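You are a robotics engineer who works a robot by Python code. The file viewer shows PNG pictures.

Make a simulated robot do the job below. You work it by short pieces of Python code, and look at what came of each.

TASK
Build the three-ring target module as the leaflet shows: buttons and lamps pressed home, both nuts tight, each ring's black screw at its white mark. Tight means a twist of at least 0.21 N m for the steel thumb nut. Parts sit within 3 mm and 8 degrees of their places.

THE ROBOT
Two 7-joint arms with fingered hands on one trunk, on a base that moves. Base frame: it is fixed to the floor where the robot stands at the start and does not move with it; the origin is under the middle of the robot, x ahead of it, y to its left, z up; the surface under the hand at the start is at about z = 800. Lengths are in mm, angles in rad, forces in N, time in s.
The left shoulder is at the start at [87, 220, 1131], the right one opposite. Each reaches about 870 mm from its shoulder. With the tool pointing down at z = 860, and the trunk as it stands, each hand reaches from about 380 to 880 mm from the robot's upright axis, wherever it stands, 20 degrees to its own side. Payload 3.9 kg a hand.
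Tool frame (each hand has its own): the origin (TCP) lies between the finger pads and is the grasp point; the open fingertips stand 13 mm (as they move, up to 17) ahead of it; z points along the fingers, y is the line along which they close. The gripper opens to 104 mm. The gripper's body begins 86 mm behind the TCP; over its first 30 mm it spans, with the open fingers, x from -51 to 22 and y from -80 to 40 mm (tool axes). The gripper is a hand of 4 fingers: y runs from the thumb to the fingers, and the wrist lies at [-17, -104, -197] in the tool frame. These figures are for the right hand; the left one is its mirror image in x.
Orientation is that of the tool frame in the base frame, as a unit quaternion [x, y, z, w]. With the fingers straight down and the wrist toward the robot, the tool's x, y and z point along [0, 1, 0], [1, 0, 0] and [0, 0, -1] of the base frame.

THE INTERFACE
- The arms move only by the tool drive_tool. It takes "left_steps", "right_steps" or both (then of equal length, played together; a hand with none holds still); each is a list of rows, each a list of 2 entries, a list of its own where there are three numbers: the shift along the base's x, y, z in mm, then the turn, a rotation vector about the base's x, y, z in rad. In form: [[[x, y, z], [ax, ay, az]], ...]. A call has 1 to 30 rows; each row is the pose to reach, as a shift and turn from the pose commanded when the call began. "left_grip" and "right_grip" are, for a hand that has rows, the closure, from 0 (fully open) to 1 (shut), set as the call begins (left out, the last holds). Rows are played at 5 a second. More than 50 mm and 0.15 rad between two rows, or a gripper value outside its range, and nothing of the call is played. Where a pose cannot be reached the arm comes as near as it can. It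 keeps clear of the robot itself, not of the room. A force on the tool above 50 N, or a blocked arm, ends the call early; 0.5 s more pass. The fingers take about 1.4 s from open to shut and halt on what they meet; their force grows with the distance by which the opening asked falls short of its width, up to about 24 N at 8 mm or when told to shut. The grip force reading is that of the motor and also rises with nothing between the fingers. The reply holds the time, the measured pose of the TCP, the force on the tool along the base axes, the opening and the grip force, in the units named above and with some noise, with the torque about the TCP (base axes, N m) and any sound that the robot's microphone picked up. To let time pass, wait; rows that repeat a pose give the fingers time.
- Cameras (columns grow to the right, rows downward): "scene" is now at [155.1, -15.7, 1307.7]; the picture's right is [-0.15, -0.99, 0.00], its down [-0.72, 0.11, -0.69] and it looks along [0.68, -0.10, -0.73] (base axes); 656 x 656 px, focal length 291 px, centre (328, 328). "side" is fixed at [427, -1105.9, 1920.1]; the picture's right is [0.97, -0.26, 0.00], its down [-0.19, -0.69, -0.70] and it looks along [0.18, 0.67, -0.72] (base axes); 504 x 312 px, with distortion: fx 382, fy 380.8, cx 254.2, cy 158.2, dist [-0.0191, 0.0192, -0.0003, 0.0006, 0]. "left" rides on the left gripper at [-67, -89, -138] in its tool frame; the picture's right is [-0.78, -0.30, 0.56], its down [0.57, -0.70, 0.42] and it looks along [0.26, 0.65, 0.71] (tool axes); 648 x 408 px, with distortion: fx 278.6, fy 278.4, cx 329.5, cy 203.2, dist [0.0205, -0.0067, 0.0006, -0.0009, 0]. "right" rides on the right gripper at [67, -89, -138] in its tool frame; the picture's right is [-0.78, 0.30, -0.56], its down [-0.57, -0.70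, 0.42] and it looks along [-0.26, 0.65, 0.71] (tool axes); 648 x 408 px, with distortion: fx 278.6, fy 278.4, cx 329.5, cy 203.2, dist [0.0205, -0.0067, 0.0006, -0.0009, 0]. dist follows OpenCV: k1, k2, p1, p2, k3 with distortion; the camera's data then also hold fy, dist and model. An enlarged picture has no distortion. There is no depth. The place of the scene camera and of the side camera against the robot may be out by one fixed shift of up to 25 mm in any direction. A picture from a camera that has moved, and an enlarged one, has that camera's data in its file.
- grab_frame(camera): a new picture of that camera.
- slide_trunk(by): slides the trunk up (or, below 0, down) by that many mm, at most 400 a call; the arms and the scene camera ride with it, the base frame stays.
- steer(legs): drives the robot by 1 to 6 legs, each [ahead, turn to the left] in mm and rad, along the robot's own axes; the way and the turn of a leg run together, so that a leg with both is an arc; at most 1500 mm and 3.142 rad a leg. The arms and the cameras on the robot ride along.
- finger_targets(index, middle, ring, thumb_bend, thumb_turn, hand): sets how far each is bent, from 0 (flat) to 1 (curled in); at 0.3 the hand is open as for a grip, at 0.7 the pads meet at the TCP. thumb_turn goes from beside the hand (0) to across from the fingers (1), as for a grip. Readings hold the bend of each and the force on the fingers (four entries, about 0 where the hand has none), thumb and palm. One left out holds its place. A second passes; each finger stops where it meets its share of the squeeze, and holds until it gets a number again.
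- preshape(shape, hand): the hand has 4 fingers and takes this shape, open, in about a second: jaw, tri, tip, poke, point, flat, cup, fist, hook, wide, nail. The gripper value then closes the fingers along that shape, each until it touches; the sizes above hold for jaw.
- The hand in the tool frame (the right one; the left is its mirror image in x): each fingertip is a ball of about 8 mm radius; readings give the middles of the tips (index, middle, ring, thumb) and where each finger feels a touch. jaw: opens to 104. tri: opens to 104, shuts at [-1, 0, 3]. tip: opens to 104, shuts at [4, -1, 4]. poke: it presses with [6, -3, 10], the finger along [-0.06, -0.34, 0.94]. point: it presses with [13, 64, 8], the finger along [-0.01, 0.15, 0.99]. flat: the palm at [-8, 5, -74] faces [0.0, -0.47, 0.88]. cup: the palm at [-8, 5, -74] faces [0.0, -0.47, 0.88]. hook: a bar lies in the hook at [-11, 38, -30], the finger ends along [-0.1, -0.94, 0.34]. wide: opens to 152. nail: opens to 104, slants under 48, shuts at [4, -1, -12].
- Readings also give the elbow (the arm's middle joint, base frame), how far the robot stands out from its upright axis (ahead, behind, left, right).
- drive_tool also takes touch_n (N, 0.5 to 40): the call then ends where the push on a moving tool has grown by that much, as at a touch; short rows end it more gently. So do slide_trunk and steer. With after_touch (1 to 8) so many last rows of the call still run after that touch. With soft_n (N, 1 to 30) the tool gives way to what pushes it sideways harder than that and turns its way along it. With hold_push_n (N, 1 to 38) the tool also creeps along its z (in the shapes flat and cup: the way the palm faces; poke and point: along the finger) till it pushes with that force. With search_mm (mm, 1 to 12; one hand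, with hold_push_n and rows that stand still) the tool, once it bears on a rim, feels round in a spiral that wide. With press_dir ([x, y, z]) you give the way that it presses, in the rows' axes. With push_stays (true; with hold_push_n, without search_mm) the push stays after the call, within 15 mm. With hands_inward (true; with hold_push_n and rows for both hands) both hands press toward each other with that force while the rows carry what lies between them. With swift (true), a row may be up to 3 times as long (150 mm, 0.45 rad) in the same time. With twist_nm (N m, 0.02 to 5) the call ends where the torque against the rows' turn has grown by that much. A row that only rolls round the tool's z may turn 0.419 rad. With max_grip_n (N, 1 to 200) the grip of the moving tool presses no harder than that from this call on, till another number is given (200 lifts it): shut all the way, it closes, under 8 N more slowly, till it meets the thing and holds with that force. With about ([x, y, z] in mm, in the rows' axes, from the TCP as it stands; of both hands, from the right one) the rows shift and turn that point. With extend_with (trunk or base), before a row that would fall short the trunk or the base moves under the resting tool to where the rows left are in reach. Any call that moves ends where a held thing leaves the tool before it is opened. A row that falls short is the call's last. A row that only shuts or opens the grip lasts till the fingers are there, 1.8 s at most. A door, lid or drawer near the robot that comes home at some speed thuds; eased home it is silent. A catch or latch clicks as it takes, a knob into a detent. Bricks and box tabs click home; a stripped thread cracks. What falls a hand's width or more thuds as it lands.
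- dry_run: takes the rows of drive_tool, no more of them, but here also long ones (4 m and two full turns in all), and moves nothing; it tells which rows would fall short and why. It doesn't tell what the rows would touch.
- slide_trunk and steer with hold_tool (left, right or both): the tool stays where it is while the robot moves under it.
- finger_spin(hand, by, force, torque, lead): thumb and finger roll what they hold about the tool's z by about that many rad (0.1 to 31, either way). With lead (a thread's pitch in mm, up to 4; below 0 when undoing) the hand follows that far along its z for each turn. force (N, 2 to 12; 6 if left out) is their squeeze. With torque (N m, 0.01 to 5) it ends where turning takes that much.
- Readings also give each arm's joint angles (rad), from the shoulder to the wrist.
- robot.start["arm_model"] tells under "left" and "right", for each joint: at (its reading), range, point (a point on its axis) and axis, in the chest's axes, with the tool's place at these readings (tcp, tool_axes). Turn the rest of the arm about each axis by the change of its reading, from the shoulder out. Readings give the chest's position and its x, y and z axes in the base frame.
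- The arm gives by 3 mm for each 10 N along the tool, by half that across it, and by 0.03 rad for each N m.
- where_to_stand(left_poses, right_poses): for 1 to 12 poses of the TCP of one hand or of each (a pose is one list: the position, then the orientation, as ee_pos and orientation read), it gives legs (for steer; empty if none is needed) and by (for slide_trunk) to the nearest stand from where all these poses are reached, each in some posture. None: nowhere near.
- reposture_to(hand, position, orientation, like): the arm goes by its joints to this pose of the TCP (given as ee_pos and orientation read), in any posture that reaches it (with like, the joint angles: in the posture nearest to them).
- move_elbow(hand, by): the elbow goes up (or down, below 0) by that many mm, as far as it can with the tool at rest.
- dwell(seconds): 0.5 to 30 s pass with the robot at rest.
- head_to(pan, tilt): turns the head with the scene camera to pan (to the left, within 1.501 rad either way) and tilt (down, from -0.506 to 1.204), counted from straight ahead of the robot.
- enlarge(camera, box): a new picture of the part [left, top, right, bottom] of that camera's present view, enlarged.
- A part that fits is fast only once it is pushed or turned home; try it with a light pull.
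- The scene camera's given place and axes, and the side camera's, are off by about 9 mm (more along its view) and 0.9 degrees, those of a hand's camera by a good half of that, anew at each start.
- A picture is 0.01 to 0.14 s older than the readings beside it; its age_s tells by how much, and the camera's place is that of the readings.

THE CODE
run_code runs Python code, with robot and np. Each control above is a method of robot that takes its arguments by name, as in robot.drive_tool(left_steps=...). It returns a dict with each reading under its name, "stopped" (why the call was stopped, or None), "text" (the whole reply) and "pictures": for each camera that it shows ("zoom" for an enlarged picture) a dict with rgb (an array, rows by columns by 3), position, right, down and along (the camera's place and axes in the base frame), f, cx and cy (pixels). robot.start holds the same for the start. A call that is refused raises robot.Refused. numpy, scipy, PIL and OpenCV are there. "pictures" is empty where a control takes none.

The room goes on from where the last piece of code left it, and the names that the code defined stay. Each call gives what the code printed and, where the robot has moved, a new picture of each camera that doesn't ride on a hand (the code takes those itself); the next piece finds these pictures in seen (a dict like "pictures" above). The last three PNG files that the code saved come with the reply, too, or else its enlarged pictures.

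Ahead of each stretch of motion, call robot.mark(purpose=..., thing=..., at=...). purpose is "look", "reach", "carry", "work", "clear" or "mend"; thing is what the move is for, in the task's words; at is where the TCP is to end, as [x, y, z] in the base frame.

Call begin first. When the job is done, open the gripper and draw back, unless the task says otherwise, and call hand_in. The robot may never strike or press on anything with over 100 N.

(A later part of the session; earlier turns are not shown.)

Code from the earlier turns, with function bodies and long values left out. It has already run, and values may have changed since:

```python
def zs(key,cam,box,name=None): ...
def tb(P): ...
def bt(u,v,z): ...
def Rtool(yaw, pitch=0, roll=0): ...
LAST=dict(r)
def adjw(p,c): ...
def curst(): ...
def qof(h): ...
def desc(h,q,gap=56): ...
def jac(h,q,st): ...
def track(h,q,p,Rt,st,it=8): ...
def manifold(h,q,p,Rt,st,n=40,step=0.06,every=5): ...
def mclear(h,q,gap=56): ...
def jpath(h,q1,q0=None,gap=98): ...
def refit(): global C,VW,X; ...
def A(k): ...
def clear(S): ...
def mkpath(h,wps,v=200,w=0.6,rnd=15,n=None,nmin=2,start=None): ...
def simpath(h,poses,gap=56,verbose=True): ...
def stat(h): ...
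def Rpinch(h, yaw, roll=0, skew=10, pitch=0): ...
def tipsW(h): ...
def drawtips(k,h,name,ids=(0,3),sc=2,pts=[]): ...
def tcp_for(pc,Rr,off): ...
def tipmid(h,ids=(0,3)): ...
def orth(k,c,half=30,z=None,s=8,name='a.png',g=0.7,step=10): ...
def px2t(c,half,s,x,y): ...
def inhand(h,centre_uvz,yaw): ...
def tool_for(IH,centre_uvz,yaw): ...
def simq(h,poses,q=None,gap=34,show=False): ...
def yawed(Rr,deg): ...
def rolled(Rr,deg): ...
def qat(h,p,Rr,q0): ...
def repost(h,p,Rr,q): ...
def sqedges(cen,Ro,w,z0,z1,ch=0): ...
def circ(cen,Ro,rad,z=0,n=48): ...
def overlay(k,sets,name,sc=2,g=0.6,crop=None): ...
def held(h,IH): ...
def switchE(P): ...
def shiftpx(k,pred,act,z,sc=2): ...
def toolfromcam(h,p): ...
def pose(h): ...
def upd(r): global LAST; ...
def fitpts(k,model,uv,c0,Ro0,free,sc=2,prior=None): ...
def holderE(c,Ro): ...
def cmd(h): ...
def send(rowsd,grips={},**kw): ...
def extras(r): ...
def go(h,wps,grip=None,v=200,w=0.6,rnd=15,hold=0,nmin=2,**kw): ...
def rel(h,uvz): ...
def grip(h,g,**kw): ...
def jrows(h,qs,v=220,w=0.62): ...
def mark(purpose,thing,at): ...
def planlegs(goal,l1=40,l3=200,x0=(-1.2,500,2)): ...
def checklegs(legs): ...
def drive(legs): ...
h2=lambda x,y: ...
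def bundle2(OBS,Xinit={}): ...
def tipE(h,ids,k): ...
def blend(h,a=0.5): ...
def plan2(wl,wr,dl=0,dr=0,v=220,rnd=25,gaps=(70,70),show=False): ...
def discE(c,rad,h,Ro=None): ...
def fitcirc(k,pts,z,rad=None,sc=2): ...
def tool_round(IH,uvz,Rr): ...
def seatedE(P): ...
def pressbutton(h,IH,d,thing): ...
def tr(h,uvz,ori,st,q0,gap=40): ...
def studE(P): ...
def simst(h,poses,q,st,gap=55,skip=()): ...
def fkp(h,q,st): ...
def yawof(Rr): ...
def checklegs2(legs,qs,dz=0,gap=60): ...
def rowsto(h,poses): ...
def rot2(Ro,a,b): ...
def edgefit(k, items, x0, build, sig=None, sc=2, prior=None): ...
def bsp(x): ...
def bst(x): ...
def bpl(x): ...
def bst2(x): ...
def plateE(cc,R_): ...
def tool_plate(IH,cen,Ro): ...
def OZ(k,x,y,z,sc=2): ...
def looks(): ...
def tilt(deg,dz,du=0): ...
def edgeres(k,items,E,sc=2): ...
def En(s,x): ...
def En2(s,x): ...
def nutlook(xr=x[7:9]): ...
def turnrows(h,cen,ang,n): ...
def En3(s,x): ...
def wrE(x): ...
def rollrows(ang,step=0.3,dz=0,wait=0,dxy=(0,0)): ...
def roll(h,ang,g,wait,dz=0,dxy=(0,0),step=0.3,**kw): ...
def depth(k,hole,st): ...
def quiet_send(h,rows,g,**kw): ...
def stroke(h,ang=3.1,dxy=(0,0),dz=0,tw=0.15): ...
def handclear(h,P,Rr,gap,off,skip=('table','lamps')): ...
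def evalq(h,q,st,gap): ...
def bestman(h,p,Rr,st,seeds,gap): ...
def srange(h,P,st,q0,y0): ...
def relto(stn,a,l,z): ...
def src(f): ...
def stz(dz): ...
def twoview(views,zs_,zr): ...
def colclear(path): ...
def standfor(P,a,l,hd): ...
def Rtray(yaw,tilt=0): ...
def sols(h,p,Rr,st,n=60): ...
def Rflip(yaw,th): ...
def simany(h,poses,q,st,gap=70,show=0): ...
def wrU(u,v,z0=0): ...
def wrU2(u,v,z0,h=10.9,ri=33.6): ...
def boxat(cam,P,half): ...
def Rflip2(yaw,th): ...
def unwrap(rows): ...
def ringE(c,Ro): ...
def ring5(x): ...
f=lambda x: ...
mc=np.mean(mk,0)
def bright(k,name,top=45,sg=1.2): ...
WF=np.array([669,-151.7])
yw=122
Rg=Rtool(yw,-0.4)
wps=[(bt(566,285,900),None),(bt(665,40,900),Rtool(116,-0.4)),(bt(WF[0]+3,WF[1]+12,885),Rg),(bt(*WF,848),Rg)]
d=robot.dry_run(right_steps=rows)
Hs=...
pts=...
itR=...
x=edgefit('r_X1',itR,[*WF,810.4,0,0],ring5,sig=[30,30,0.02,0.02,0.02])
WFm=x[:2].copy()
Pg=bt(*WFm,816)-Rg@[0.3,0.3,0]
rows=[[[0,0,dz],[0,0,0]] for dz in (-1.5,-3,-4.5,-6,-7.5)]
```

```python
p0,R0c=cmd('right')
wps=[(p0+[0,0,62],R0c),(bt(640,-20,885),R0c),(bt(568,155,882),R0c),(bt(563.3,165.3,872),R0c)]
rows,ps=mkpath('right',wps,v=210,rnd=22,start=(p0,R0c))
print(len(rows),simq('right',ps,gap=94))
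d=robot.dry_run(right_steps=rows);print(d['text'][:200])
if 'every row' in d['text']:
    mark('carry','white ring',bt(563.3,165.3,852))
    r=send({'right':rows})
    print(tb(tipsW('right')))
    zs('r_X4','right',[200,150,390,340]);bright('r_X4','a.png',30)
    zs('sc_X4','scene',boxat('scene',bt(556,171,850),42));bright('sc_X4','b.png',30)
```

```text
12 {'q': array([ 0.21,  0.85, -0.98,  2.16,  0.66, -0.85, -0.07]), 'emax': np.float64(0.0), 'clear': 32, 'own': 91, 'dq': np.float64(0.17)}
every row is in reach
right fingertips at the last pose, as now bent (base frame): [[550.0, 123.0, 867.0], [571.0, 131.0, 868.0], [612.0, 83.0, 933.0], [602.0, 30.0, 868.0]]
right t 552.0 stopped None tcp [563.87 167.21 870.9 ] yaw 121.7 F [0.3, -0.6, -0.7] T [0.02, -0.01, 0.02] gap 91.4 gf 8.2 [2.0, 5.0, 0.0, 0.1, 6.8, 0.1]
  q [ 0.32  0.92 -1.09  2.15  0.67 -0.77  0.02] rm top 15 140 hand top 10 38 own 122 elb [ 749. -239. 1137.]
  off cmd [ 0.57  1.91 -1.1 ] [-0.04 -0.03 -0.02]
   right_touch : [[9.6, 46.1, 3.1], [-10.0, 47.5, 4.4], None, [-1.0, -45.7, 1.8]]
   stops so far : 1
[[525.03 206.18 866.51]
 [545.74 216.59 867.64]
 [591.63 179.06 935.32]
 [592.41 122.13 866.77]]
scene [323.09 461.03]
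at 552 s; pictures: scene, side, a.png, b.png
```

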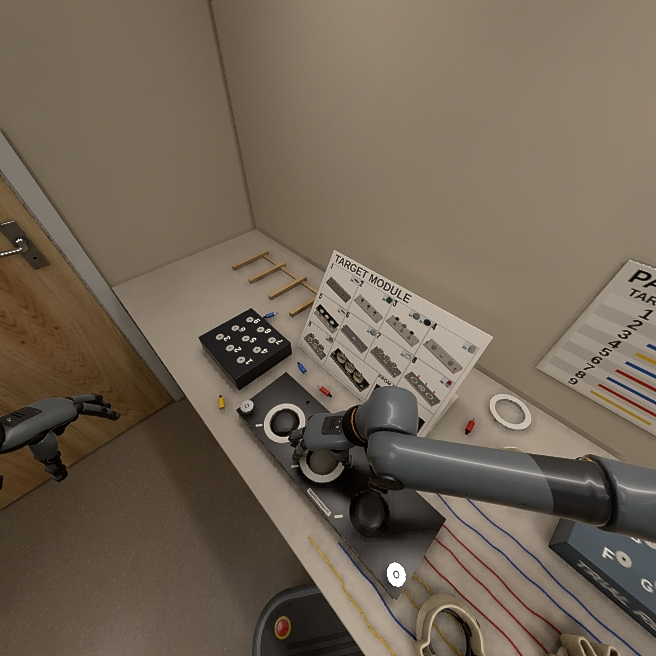

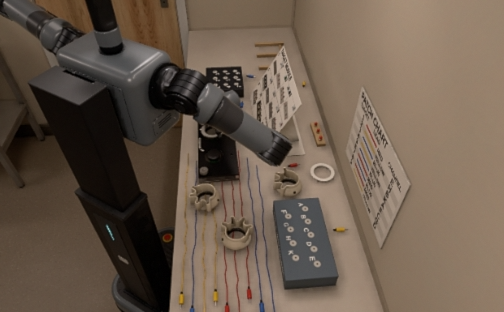

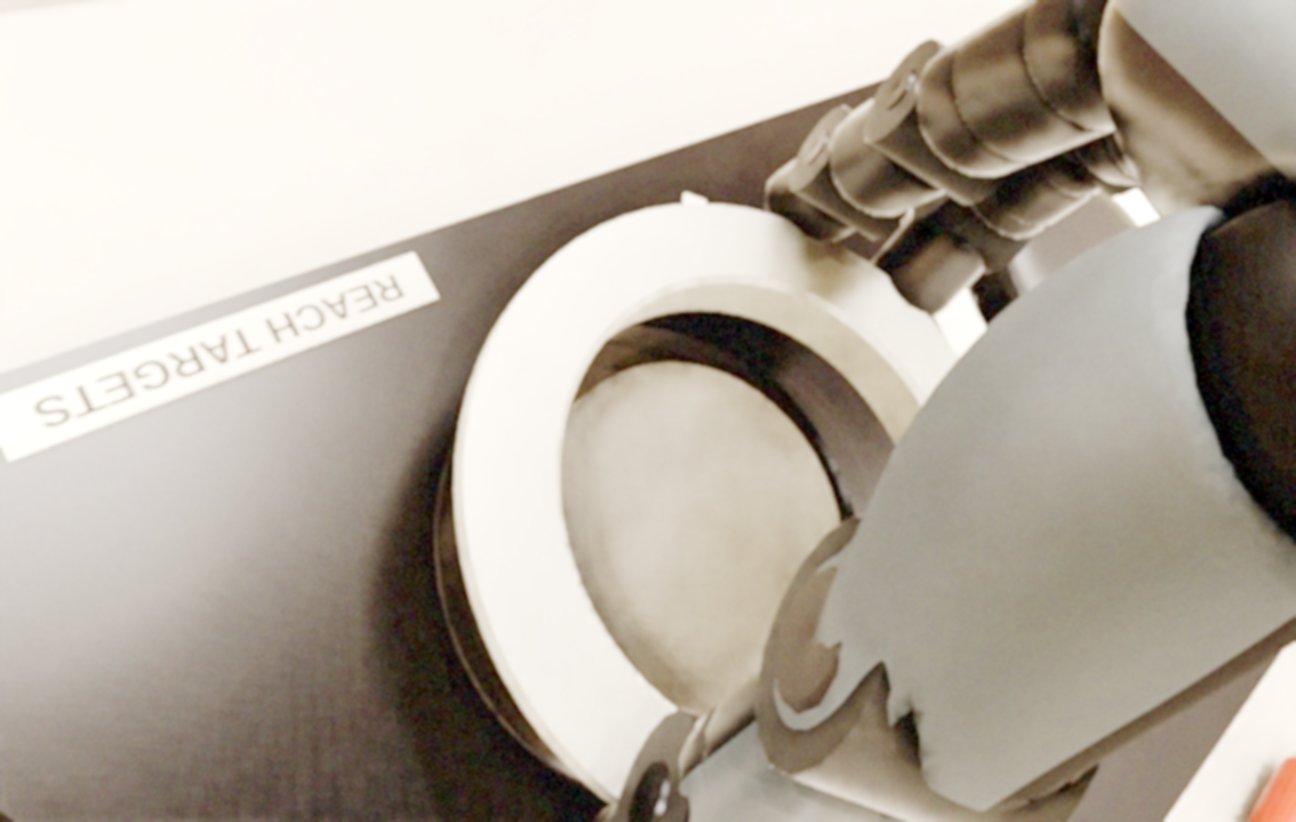

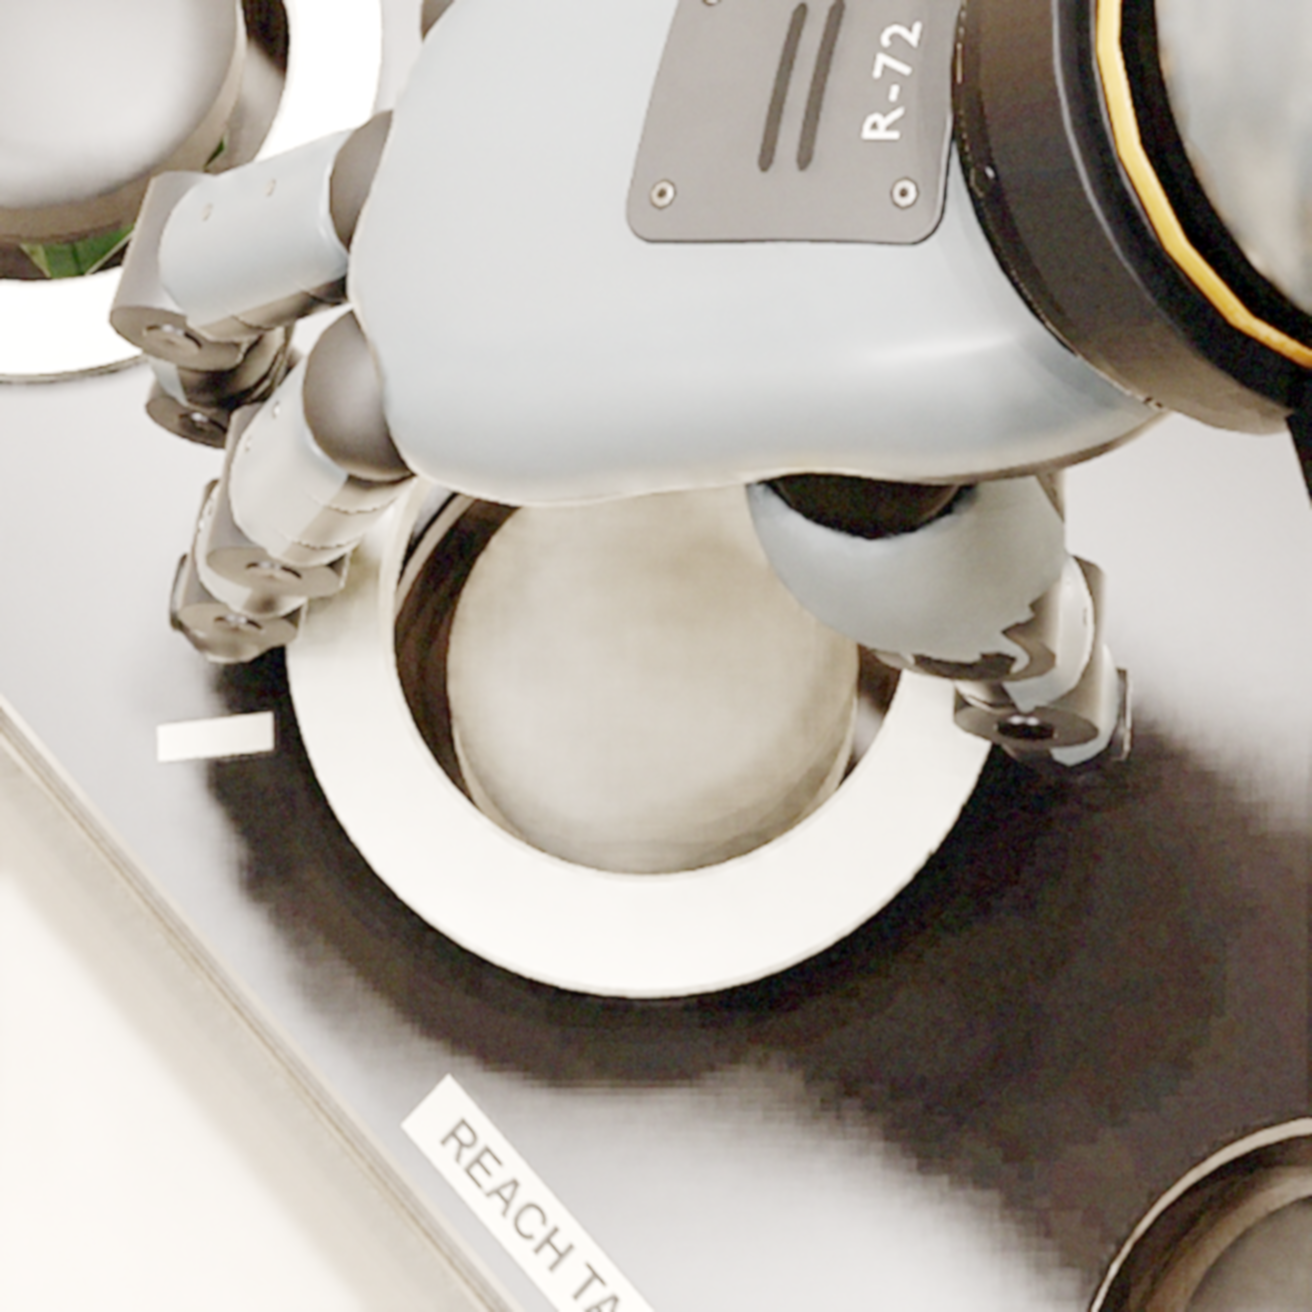

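```python
pR,RR=pose('right');Cg=pR+RR@[0,0.3,1.8];print(tb(Cg))
Hm=tb(fitcirc('r_X4',[(447,455),(434,530),(445,610),(490,700),(540,757),(645,325),(710,338),(770,376),(820,440),(850,505)],839.5))
itR=[('o',[(540,265),(610,218),(690,202),(770,210),(950,352)]),('ob',[(453,480),(462,590),(500,690),(560,770),(475,360)]),('ib',[(640,323),(700,312),(770,327),(840,375),(890,440)]),('i',[(560,470),(572,560),(610,645),(670,708)])]
xr=edgefit('r_X4',itR,list(tb(Cg))+[0,0],ring5,sig=[9,9,0.05,1,1]);print(xr,xr[:2]-Hm[:2])
Hs=np.mean([OZ('sc_X4',*p_,839.5) for p_ in((157,726),(272,713),(273,749),(158,761))],0)-mc;print(Hs)
itS=[('o',[(287,670),(305,755),(355,850)]),('ob',[(440,935),(540,982),(650,998),(770,975),(880,910),(960,815),(990,750)]),('i',[(425,750),(480,825),(560,872),(650,885),(750,862),(830,805),(885,725)]),('ib',[(396,610),(420,530)])]
for dz in(-1,0,1):
    xs=edgefit('sc_X4',itS,[Hs[0],Hs[1],tb(Cg)[2]+dz,0,0],ring5,sig=[9,9,0.02,1,1]);print(xs,xs[:2]-Hs[:2])
```

```text
[563.7  167.48 869.11]
circle [563.84 165.07 839.5 ] free r 38.6 rms 0.33
rms px 3.65
[565.32 165.51 869.18   0.84   0.13] [1.48 0.44]
[555.22 170.91 839.5 ]
rms px 2.38
[556.49 172.69 868.11  -1.65  -1.11] [1.27 1.78]
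rms px 2.37
[556.35 172.5  869.11  -1.68  -1.43] [1.13 1.58]
rms px 2.38
[556.21 172.3  870.11  -1.71  -1.75] [0.98 1.39]
at 552 s; pictures: none, as the robot has not moved
```

```python
blend('right',0.5)
pm=pose('right')[0];Rn_=cmd('right')[1]
Pn=pm+bt(-1.3,-1.0,-16)
r=go('right',[(Pn+[0,0,8],Rn_),(Pn,Rn_)],v=60,rnd=4,touch_n=2)
print(tb(tipsW('right')))
zs('r_X5','right',[200,150,390,340]);bright('r_X5','a.png',30)
zs('sc_X5','scene',boxat('scene',bt(556,171,850),42));bright('sc_X5','b.png',30)
```

```text
right t 553.3 stopped None tcp [563.71 167.93 855.89] yaw 121.8 F [-0.2, 0.0, -0.1] T [-0.03, 0.04, -0.04] gap 91.8 gf 8.0 [1.8, 5.0, 0.1, 0.0, 6.6, 0.0]
  q [ 0.3   0.9  -1.1   2.12  0.65 -0.74  0.01] rm top 15 125 hand top 10 23 own 121 elb [ 743. -241. 1130.]
  off cmd [1.14 1.72 0.98] [-0.08  0.06  0.06]
   right_touch : [[10.2, 46.7, 2.8], [-10.6, 45.6, 4.3], None, [-0.2, -47.3, 1.9]]
   stops so far : 1
[[526.46 205.5  852.08]
 [545.51 217.29 852.6 ]
 [591.53 179.88 920.26]
 [592.3  122.88 851.76]]
scene [323.11 461.12]
at 553 s; pictures: scene, side, a.png, b.png
```

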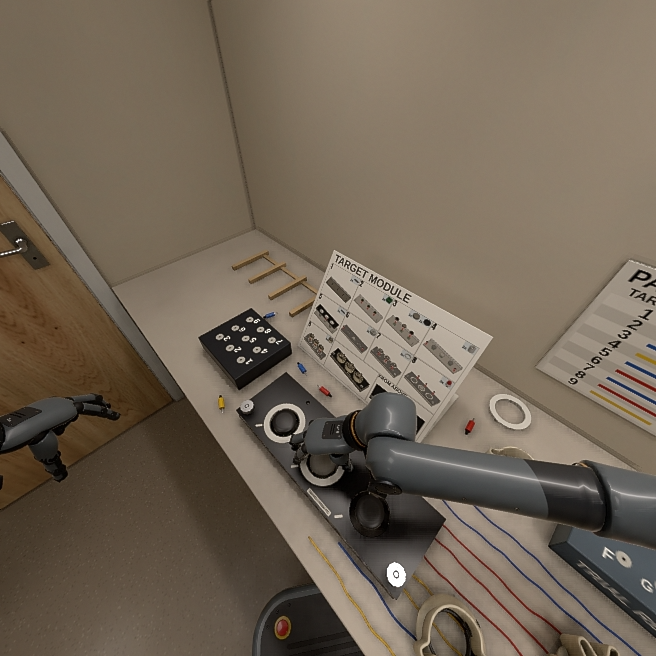

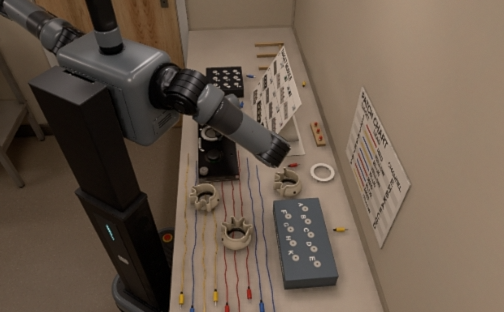

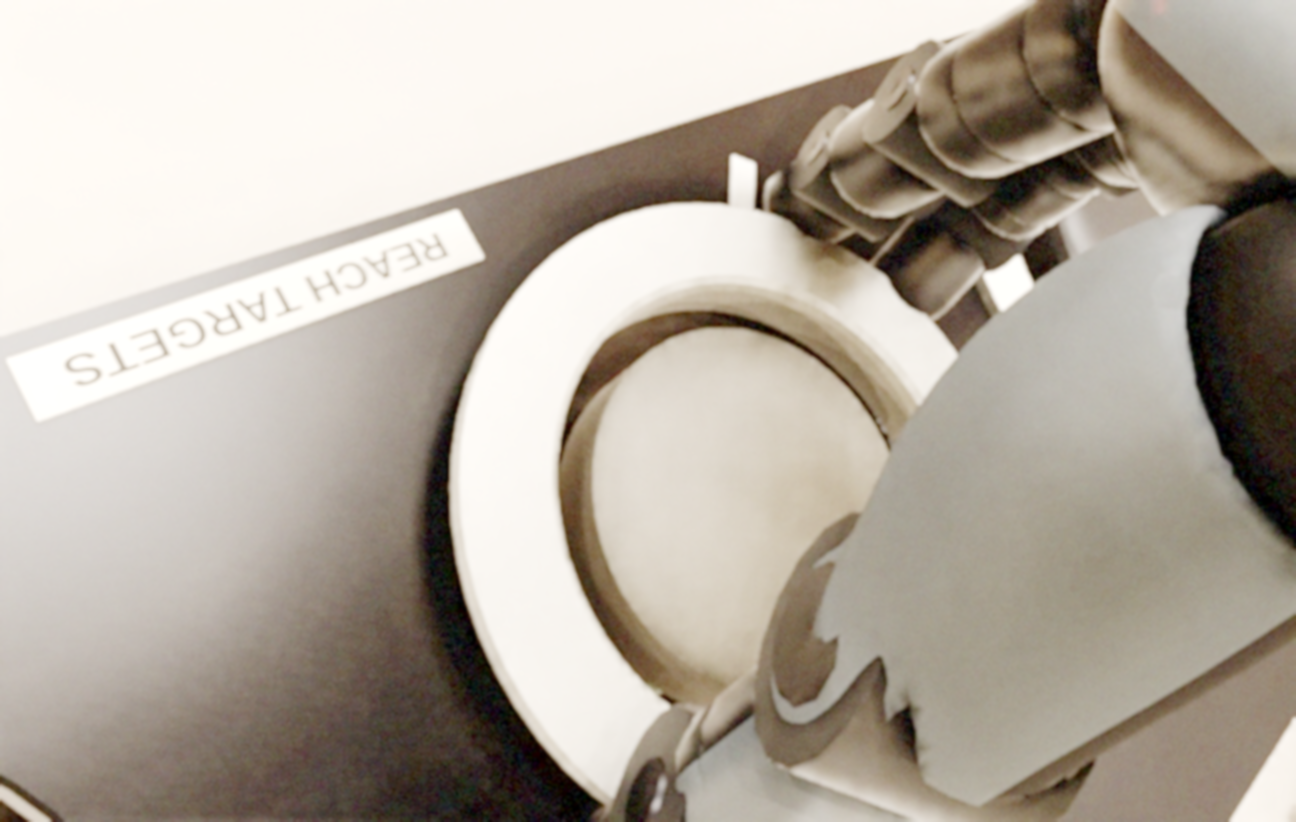

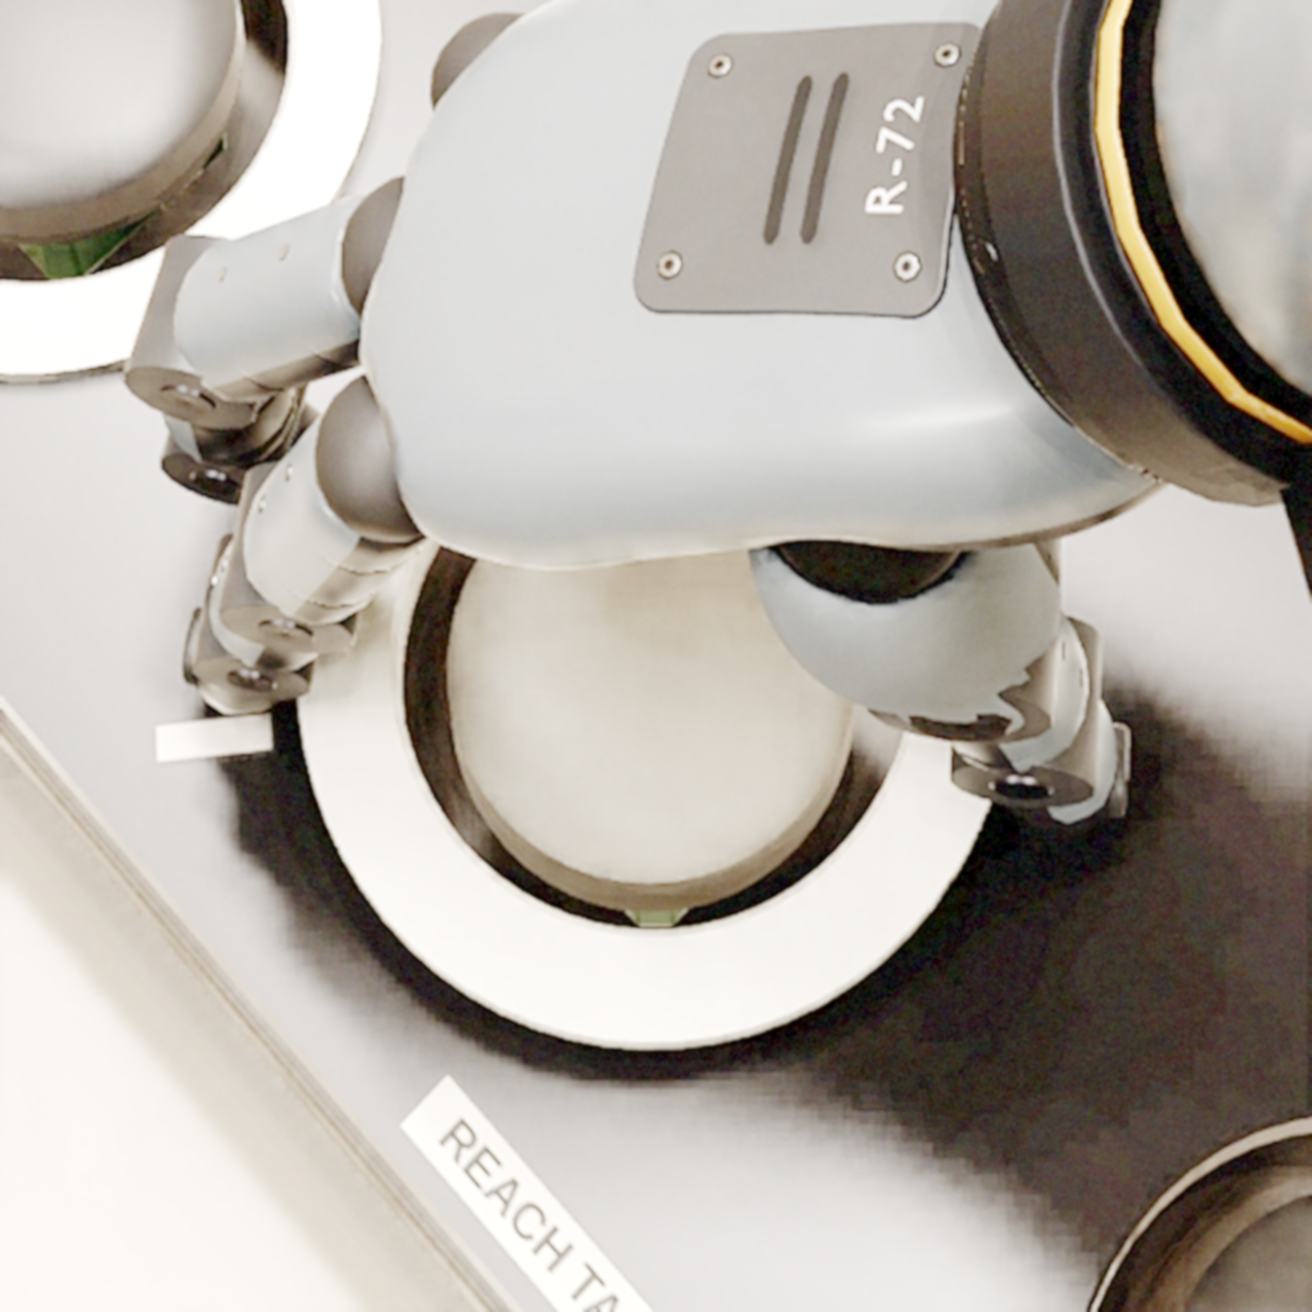

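```python
pR,RR=pose('right');Cg=pR+RR@[0,0.3,1.8];print(tb(Cg))
d1=(OZ('r_X5',461,209,839.5)+OZ('r_X5',486,257,839.5)-OZ('r_X4',415,251,839.5)-OZ('r_X4',440,298,839.5))/2
H5=Hm+d1;print(H5)
itR=[('o',[(540,264),(610,217),(690,201),(760,209),(955,350)]),('ob',[(449,480),(458,590),(497,690),(560,772),(471,360)]),('ib',[(640,321),(700,311),(770,327),(840,376),(888,438)]),('i',[(557,470),(568,560),(606,645),(665,703)])]
xr=edgefit('r_X5',itR,list(tb(Cg))+[0,0],ring5,sig=[9,9,0.05,1,1]);print(xr,xr[:2]-H5[:2])
Hs=np.mean([OZ('sc_X5',*p_,839.5) for p_ in((156,726),(271,713),(272,749),(157,761))],0)-mc
itS=[('o',[(299,715),(320,810),(370,900)]),('ob',[(450,985),(550,1035),(660,1051),(770,1030),(880,962),(955,870),(988,805)]),('i',[(425,785),(480,868),(560,920),(660,937),(760,912),(835,855),(890,770)]),('ib',[(405,670),(420,590)])]
xs=edgefit('sc_X5',itS,[Hs[0],Hs[1],tb(Cg)[2],0,0],ring5,sig=[9,9,0.02,1,1]);print(xs,xs[:2]-Hs[:2])
```

```text
[563.54 168.2  854.09]
[564.2  167.41 839.5 ]
rms px 3.70
[564.86 166.05 854.16   1.35  -0.44] [ 0.65 -1.37]
rms px 2.10
[555.97 171.46 854.09   1.05  -3.46] [0.77 0.33]
at 553 s; pictures: none, as the robot has not moved
```

```python
rows=[[list(map(float,bt(-0.6,0.3,dz))),[0,0,0]] for dz in (-1,-2.5,-4,-5.5,-7)]
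r=send({'right':rows},touch_n=2)
print(tb(tipsW('right')))
zs('sc_X6','scene',boxat('scene',bt(556,171,850),42));bright('sc_X6','a.png',30)
if r['stopped']:
    mark('clear','white ring',pose('right')[0]+[0,0,20])
    rows=[[[0,0,0.7],[0,0,0]]]*3+[[[0,0,4],[0,0,0]],[[0,0,12],[0,0,0]],[[0,0,22],[0,0,0]]]
    r=send({'right':rows},{'right':0.0})
    zs('sc_X7','scene',boxat('scene',bt(556,171,850),42));bright('sc_X7','b.png',40)
```

```text
right t 555.0 stopped stopped in row 5 (right hand): the force on the tool changed by as much as was asked; the commanded pose now lies on the row's line, as far along as the tool got tcp [561.39 167.42 854.17] yaw 121.8 F [0.1, 0.7, 1.1] T [-0.04, -0.01, 0.04] gap 80.1 gf 8.0 [0.6, 0.3, 0.1, 0.0, 1.3, 0.1]
  q [ 0.31  0.89 -1.11  2.11  0.63 -0.76  0.01] rm top 15 124 hand top 10 22 own 119 elb [ 741. -239. 1128.]
   right_touch : [[11.2, 44.7, -3.9], None, None, [-1.5, -44.3, 12.2]]
   stops so far : 1
[[527.3  201.38 849.66]
 [548.1  210.14 850.49]
 [588.82 179.83 918.62]
 [582.17 133.14 849.38]]
scene [323.05 460.98]
right t 557.6 stopped None tcp [560.9  167.16 874.57] yaw 121.8 F [-0.5, -0.1, 0.1] T [-0.02, 0.01, 0.0] gap 101.7 gf 0.1 [0.1, 0.0, 0.0, 0.1, 0.0, 0.0]
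  q [ 0.32  0.92 -1.09  2.17  0.65 -0.79  0.04] rm top 15 145 hand top 10 43 own 119 elb [ 747. -241. 1136.]
  off cmd [-0.49 -0.26 -1.59] [ 0.08 -0.1   0.03]
   stops so far : 1
scene [323.1  461.05]
at 558 s; pictures: scene, side, a.png, b.png
```

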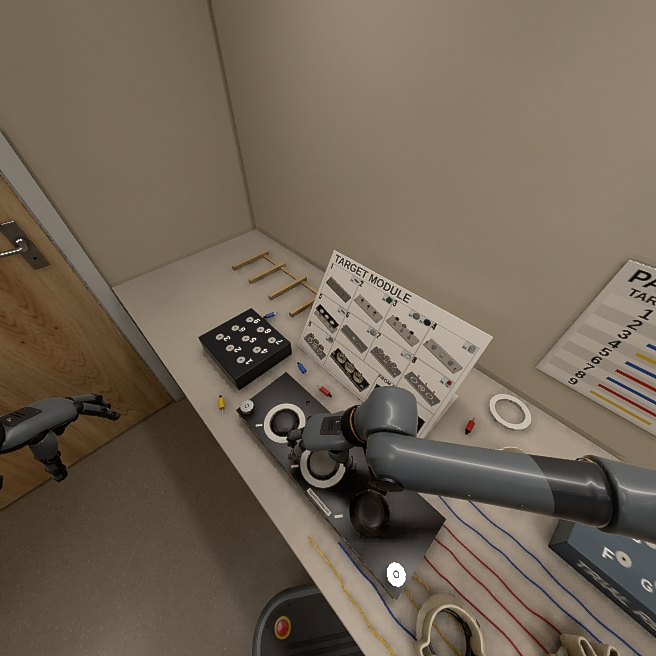

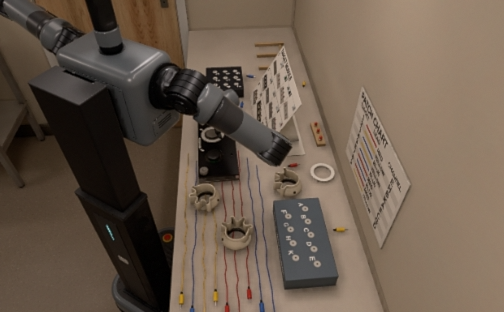

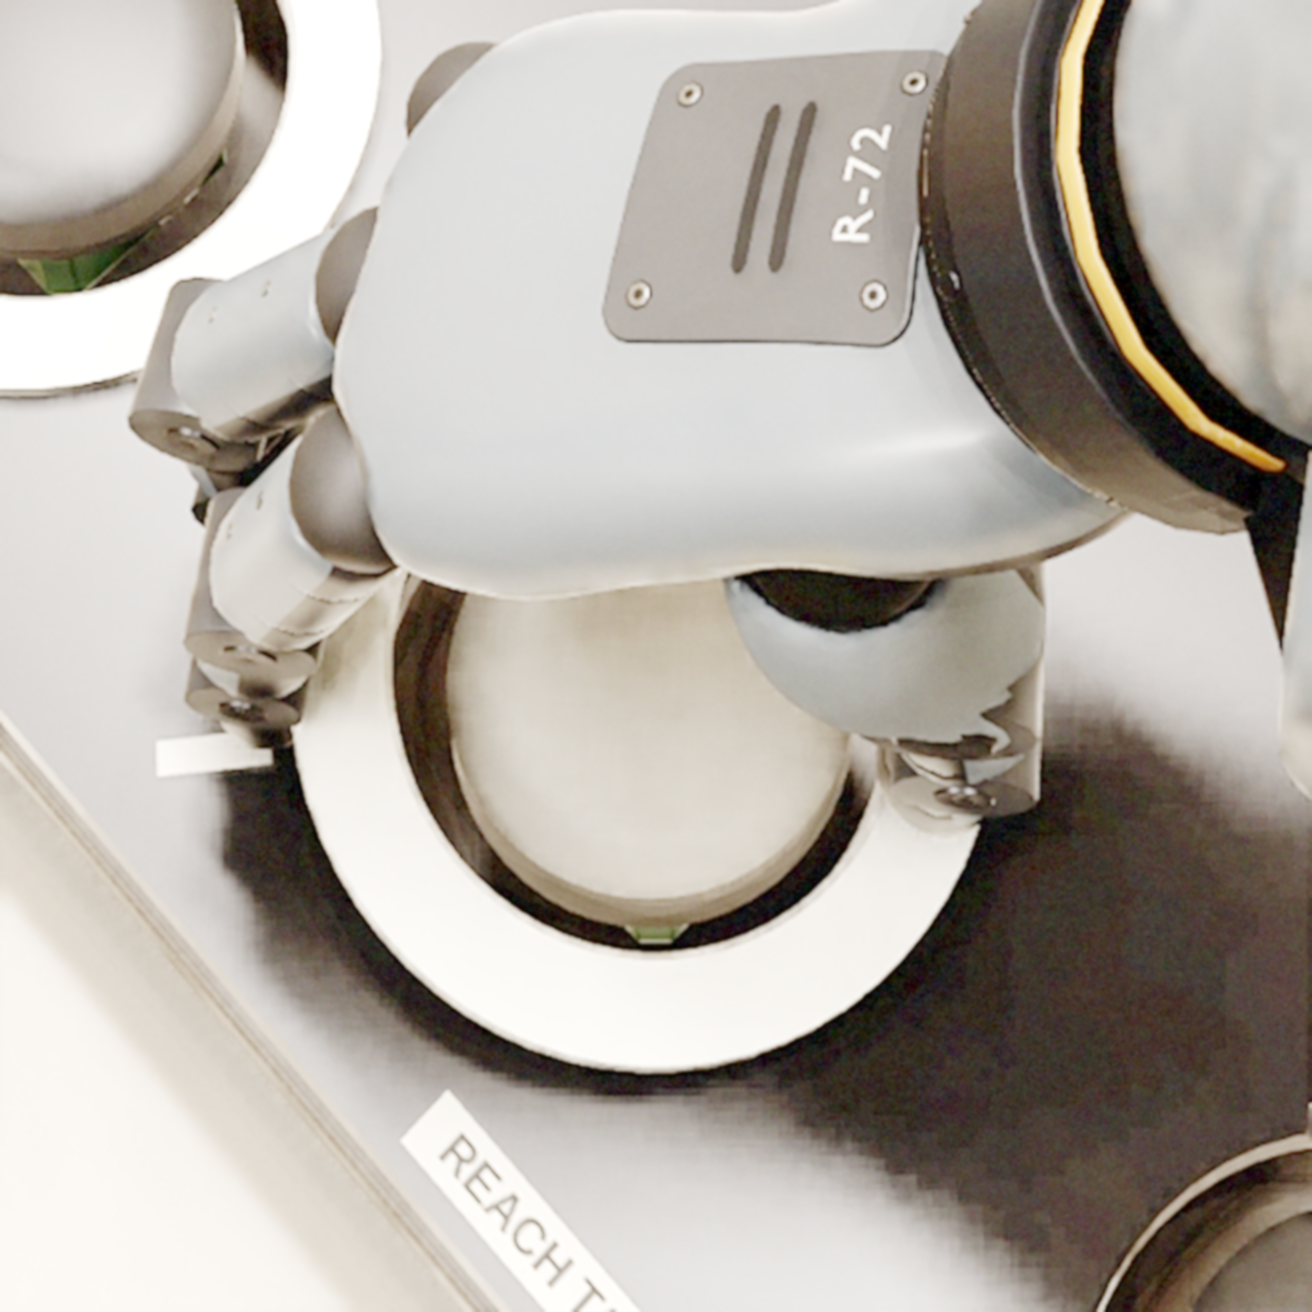

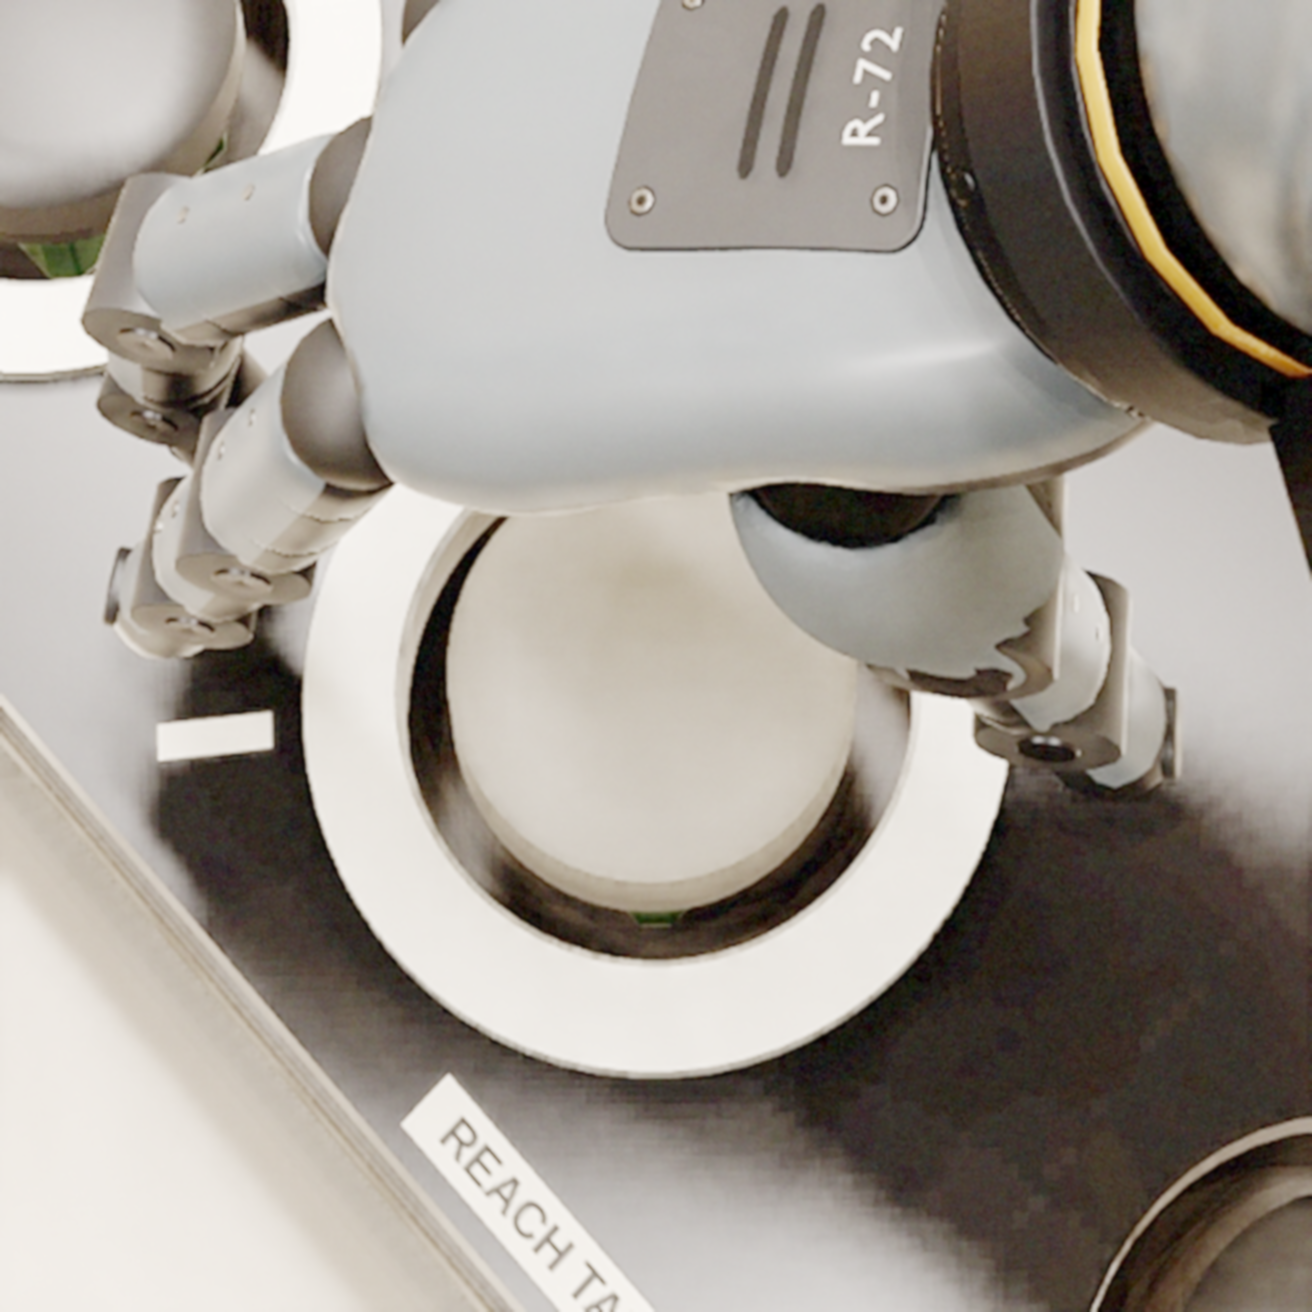

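```python
WB=np.array([981.5,-64.5])
for y_ in(55,65,72,80,90): print(y_,handclear('right',bt(*WB,812),Rtool(y_),104,np.zeros(3)))
yw=68;Rg=Rtool(yw,-0.4)
wps=[(bt(570,160,900),None),(bt(680,-55,912),Rtool(108,-0.4)),(bt(820,-105,912),Rtool(88,-0.4)),(bt(WB[0]-8,WB[1]-5,895),Rg),(bt(*WB,848),Rg)]
rows,ps=mkpath('right',wps,v=235,rnd=25,start=cmd('right'))
print(len(rows),simq('right',ps,gap=104,show=True))
d=robot.dry_run(right_steps=rows);print(d['text'][:200])
```

```text
55 (22, 'wall', 15)
65 (23, 'wall', 15)
72 (25, 'wall', 15)
80 (27, 'wall', 15)
90 (17, 'wall', 18)
[ 0.32  0.96 -1.07  2.22  0.68 -0.8   0.04] tcp [568. 159. 887.] arm top 15 157 hand top 10 55 own 121 elb [ 753. -248. 1145.]
[ 0.26  1.07 -1.03  2.3   0.69 -0.77  0.05] tcp [582. 136. 900.] arm top 15 170 hand top 10 67 own 110 elb [ 759. -273. 1165.]
[ 0.15  1.22 -0.97  2.38  0.68 -0.69  0.07] tcp [601.  99. 903.] arm leaf 15 164 hand top 10 71 own 97 elb [ 761. -310. 1196.]
[ 0.03  1.37 -0.9   2.43  0.67 -0.57  0.09] tcp [621.  60. 906.] arm leaf 15 155 hand top 10 73 own 95 elb [ 759. -343. 1236.]
[-0.13  1.54 -0.82  2.47  0.63 -0.42  0.15] tcp [641.  22. 908.] arm leaf 15 155 hand top 10 76 own 107 elb [ 756. -365. 1283.]
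[-0.36  1.7  -0.68  2.46  0.51 -0.23  0.28] tcp [661. -16. 910.] arm r3 15 159 hand top 13 79 own 126 elb [ 749. -375. 1331.]
[-0.84  1.77 -0.27  2.37  0.26 -0.05  0.55] tcp [685. -50. 912.] arm r3 15 156 hand r3 10 69 own 152 elb [ 738. -383. 1363.]
[-1.15  1.75  0.05  2.28  0.22  0.04  0.64] tcp [724. -64. 915.] arm r3 15 157 hand r3 10 56 own 182 elb [ 727. -393. 1373.]
[-1.15  1.69  0.39  2.21  0.06  0.11  0.85] tcp [ 805.   34. 1025.] arm leaf 15 128 hand leaf 17 49 own 225 elb [ 723. -399. 1371.]
[-1.15  1.52  0.55  2.17 -0.34  0.23  1.25] tcp [ 832.   36. 1086.] arm leaf 15 159 hand leaf 17 68 own 240 elb [ 695. -430. 1353.]
[-1.    1.63  0.01  1.91 -0.26  0.23  1.32] tcp [844. -98. 909.] arm r3 15 151 hand r3 10 49 own 265 elb [ 715. -412. 1347.]
[-0.76  1.66 -0.2   1.82 -0.18  0.22  1.37] tcp [886. -90. 905.] arm wall 14 130 hand r3 10 44 own 268 elb [ 730. -397. 1339.]
[-0.45  1.67 -0.48  1.72 -0.14  0.22  1.44] tcp [927. -80. 900.] arm wall 15 96 hand r3 10 52 own 270 elb [ 746. -380. 1329.]
[-0.15  1.63 -0.75  1.59 -0.17  0.22  1.54] tcp [963. -71. 888.] arm wall 15 67 hand wall 15 42 own 270 elb [ 758. -364. 1311.]
[-0.02  1.55 -0.87  1.47 -0.21  0.24  1.56] tcp [978. -66. 864.] arm wall 15 54 hand wall 15 28 own 269 elb [ 763. -354. 1284.]
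[ 0.02  1.49 -0.9   1.41 -0.23  0.25  1.56] tcp [981. -65. 848.] arm wall 15 50 hand wall 15 24 own 267 elb [ 764. -348. 1269.]
16 {'q': array([ 0.02,  1.49, -0.9 ,  1.41, -0.23,  0.25,  1.56]), 'emax': np.float64(257.0), 'clear': 24, 'own': 95, 'dq': np.float64(0.54)}
every row is in reach
right fingertips at the last pose, as now bent (base frame): [[980.0, -157.0, 845.0], [1000.0, -169.0, 844.0], [982.0, -236.0, 901.0], [930.0, -266.0, 845.0]]
at 558 s; pictures: scene, side
```

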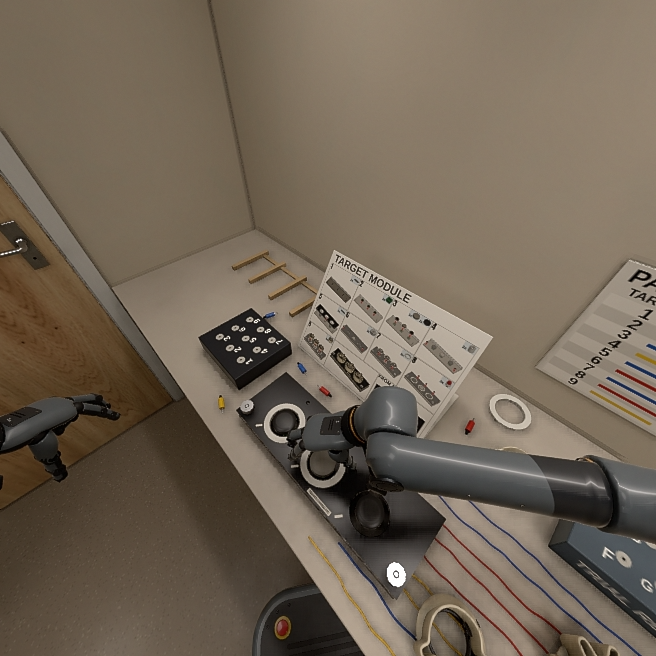

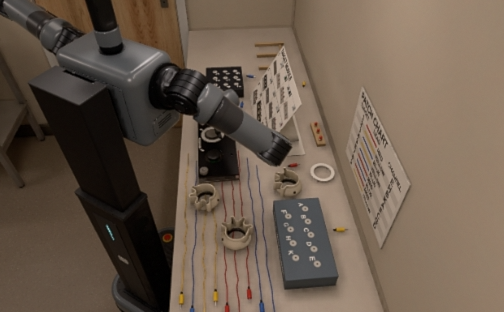

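```python
mark('reach','white ring',bt(*WB,812))
r=send({'right':rows})
zs('r_Y1','right',[205,190,385,370]);overlay('r_Y1',[list(ring5([*WB,810.4,0,0]).values())[:3]],'a.png',g=0.8)
zs('sc_Y1','scene',boxat('scene',bt(562,171,845),46));bright('sc_Y1','b.png',40)
```

```text
right t 561.4 stopped None tcp [980.96 -64.76 845.29] yaw 68.3 F [-0.5, -0.1, -0.3] T [-0.01, 0.04, -0.02] gap 101.7 gf 0.0 [0.0, 0.1, 0.0, 0.0, 0.0, 0.0]
  q [ 0.02  1.49 -0.92  1.42 -0.11  0.24  1.44] rm wall 15 50 hand wall 15 24 own 267 elb [ 765. -347. 1269.]
  off cmd [-0.54 -0.26 -2.71] [ 0.57 -0.23  0.32]
   stops so far : 1
scene [325.13 460.13]
at 561 s; pictures: scene, side, a.png, b.png
```

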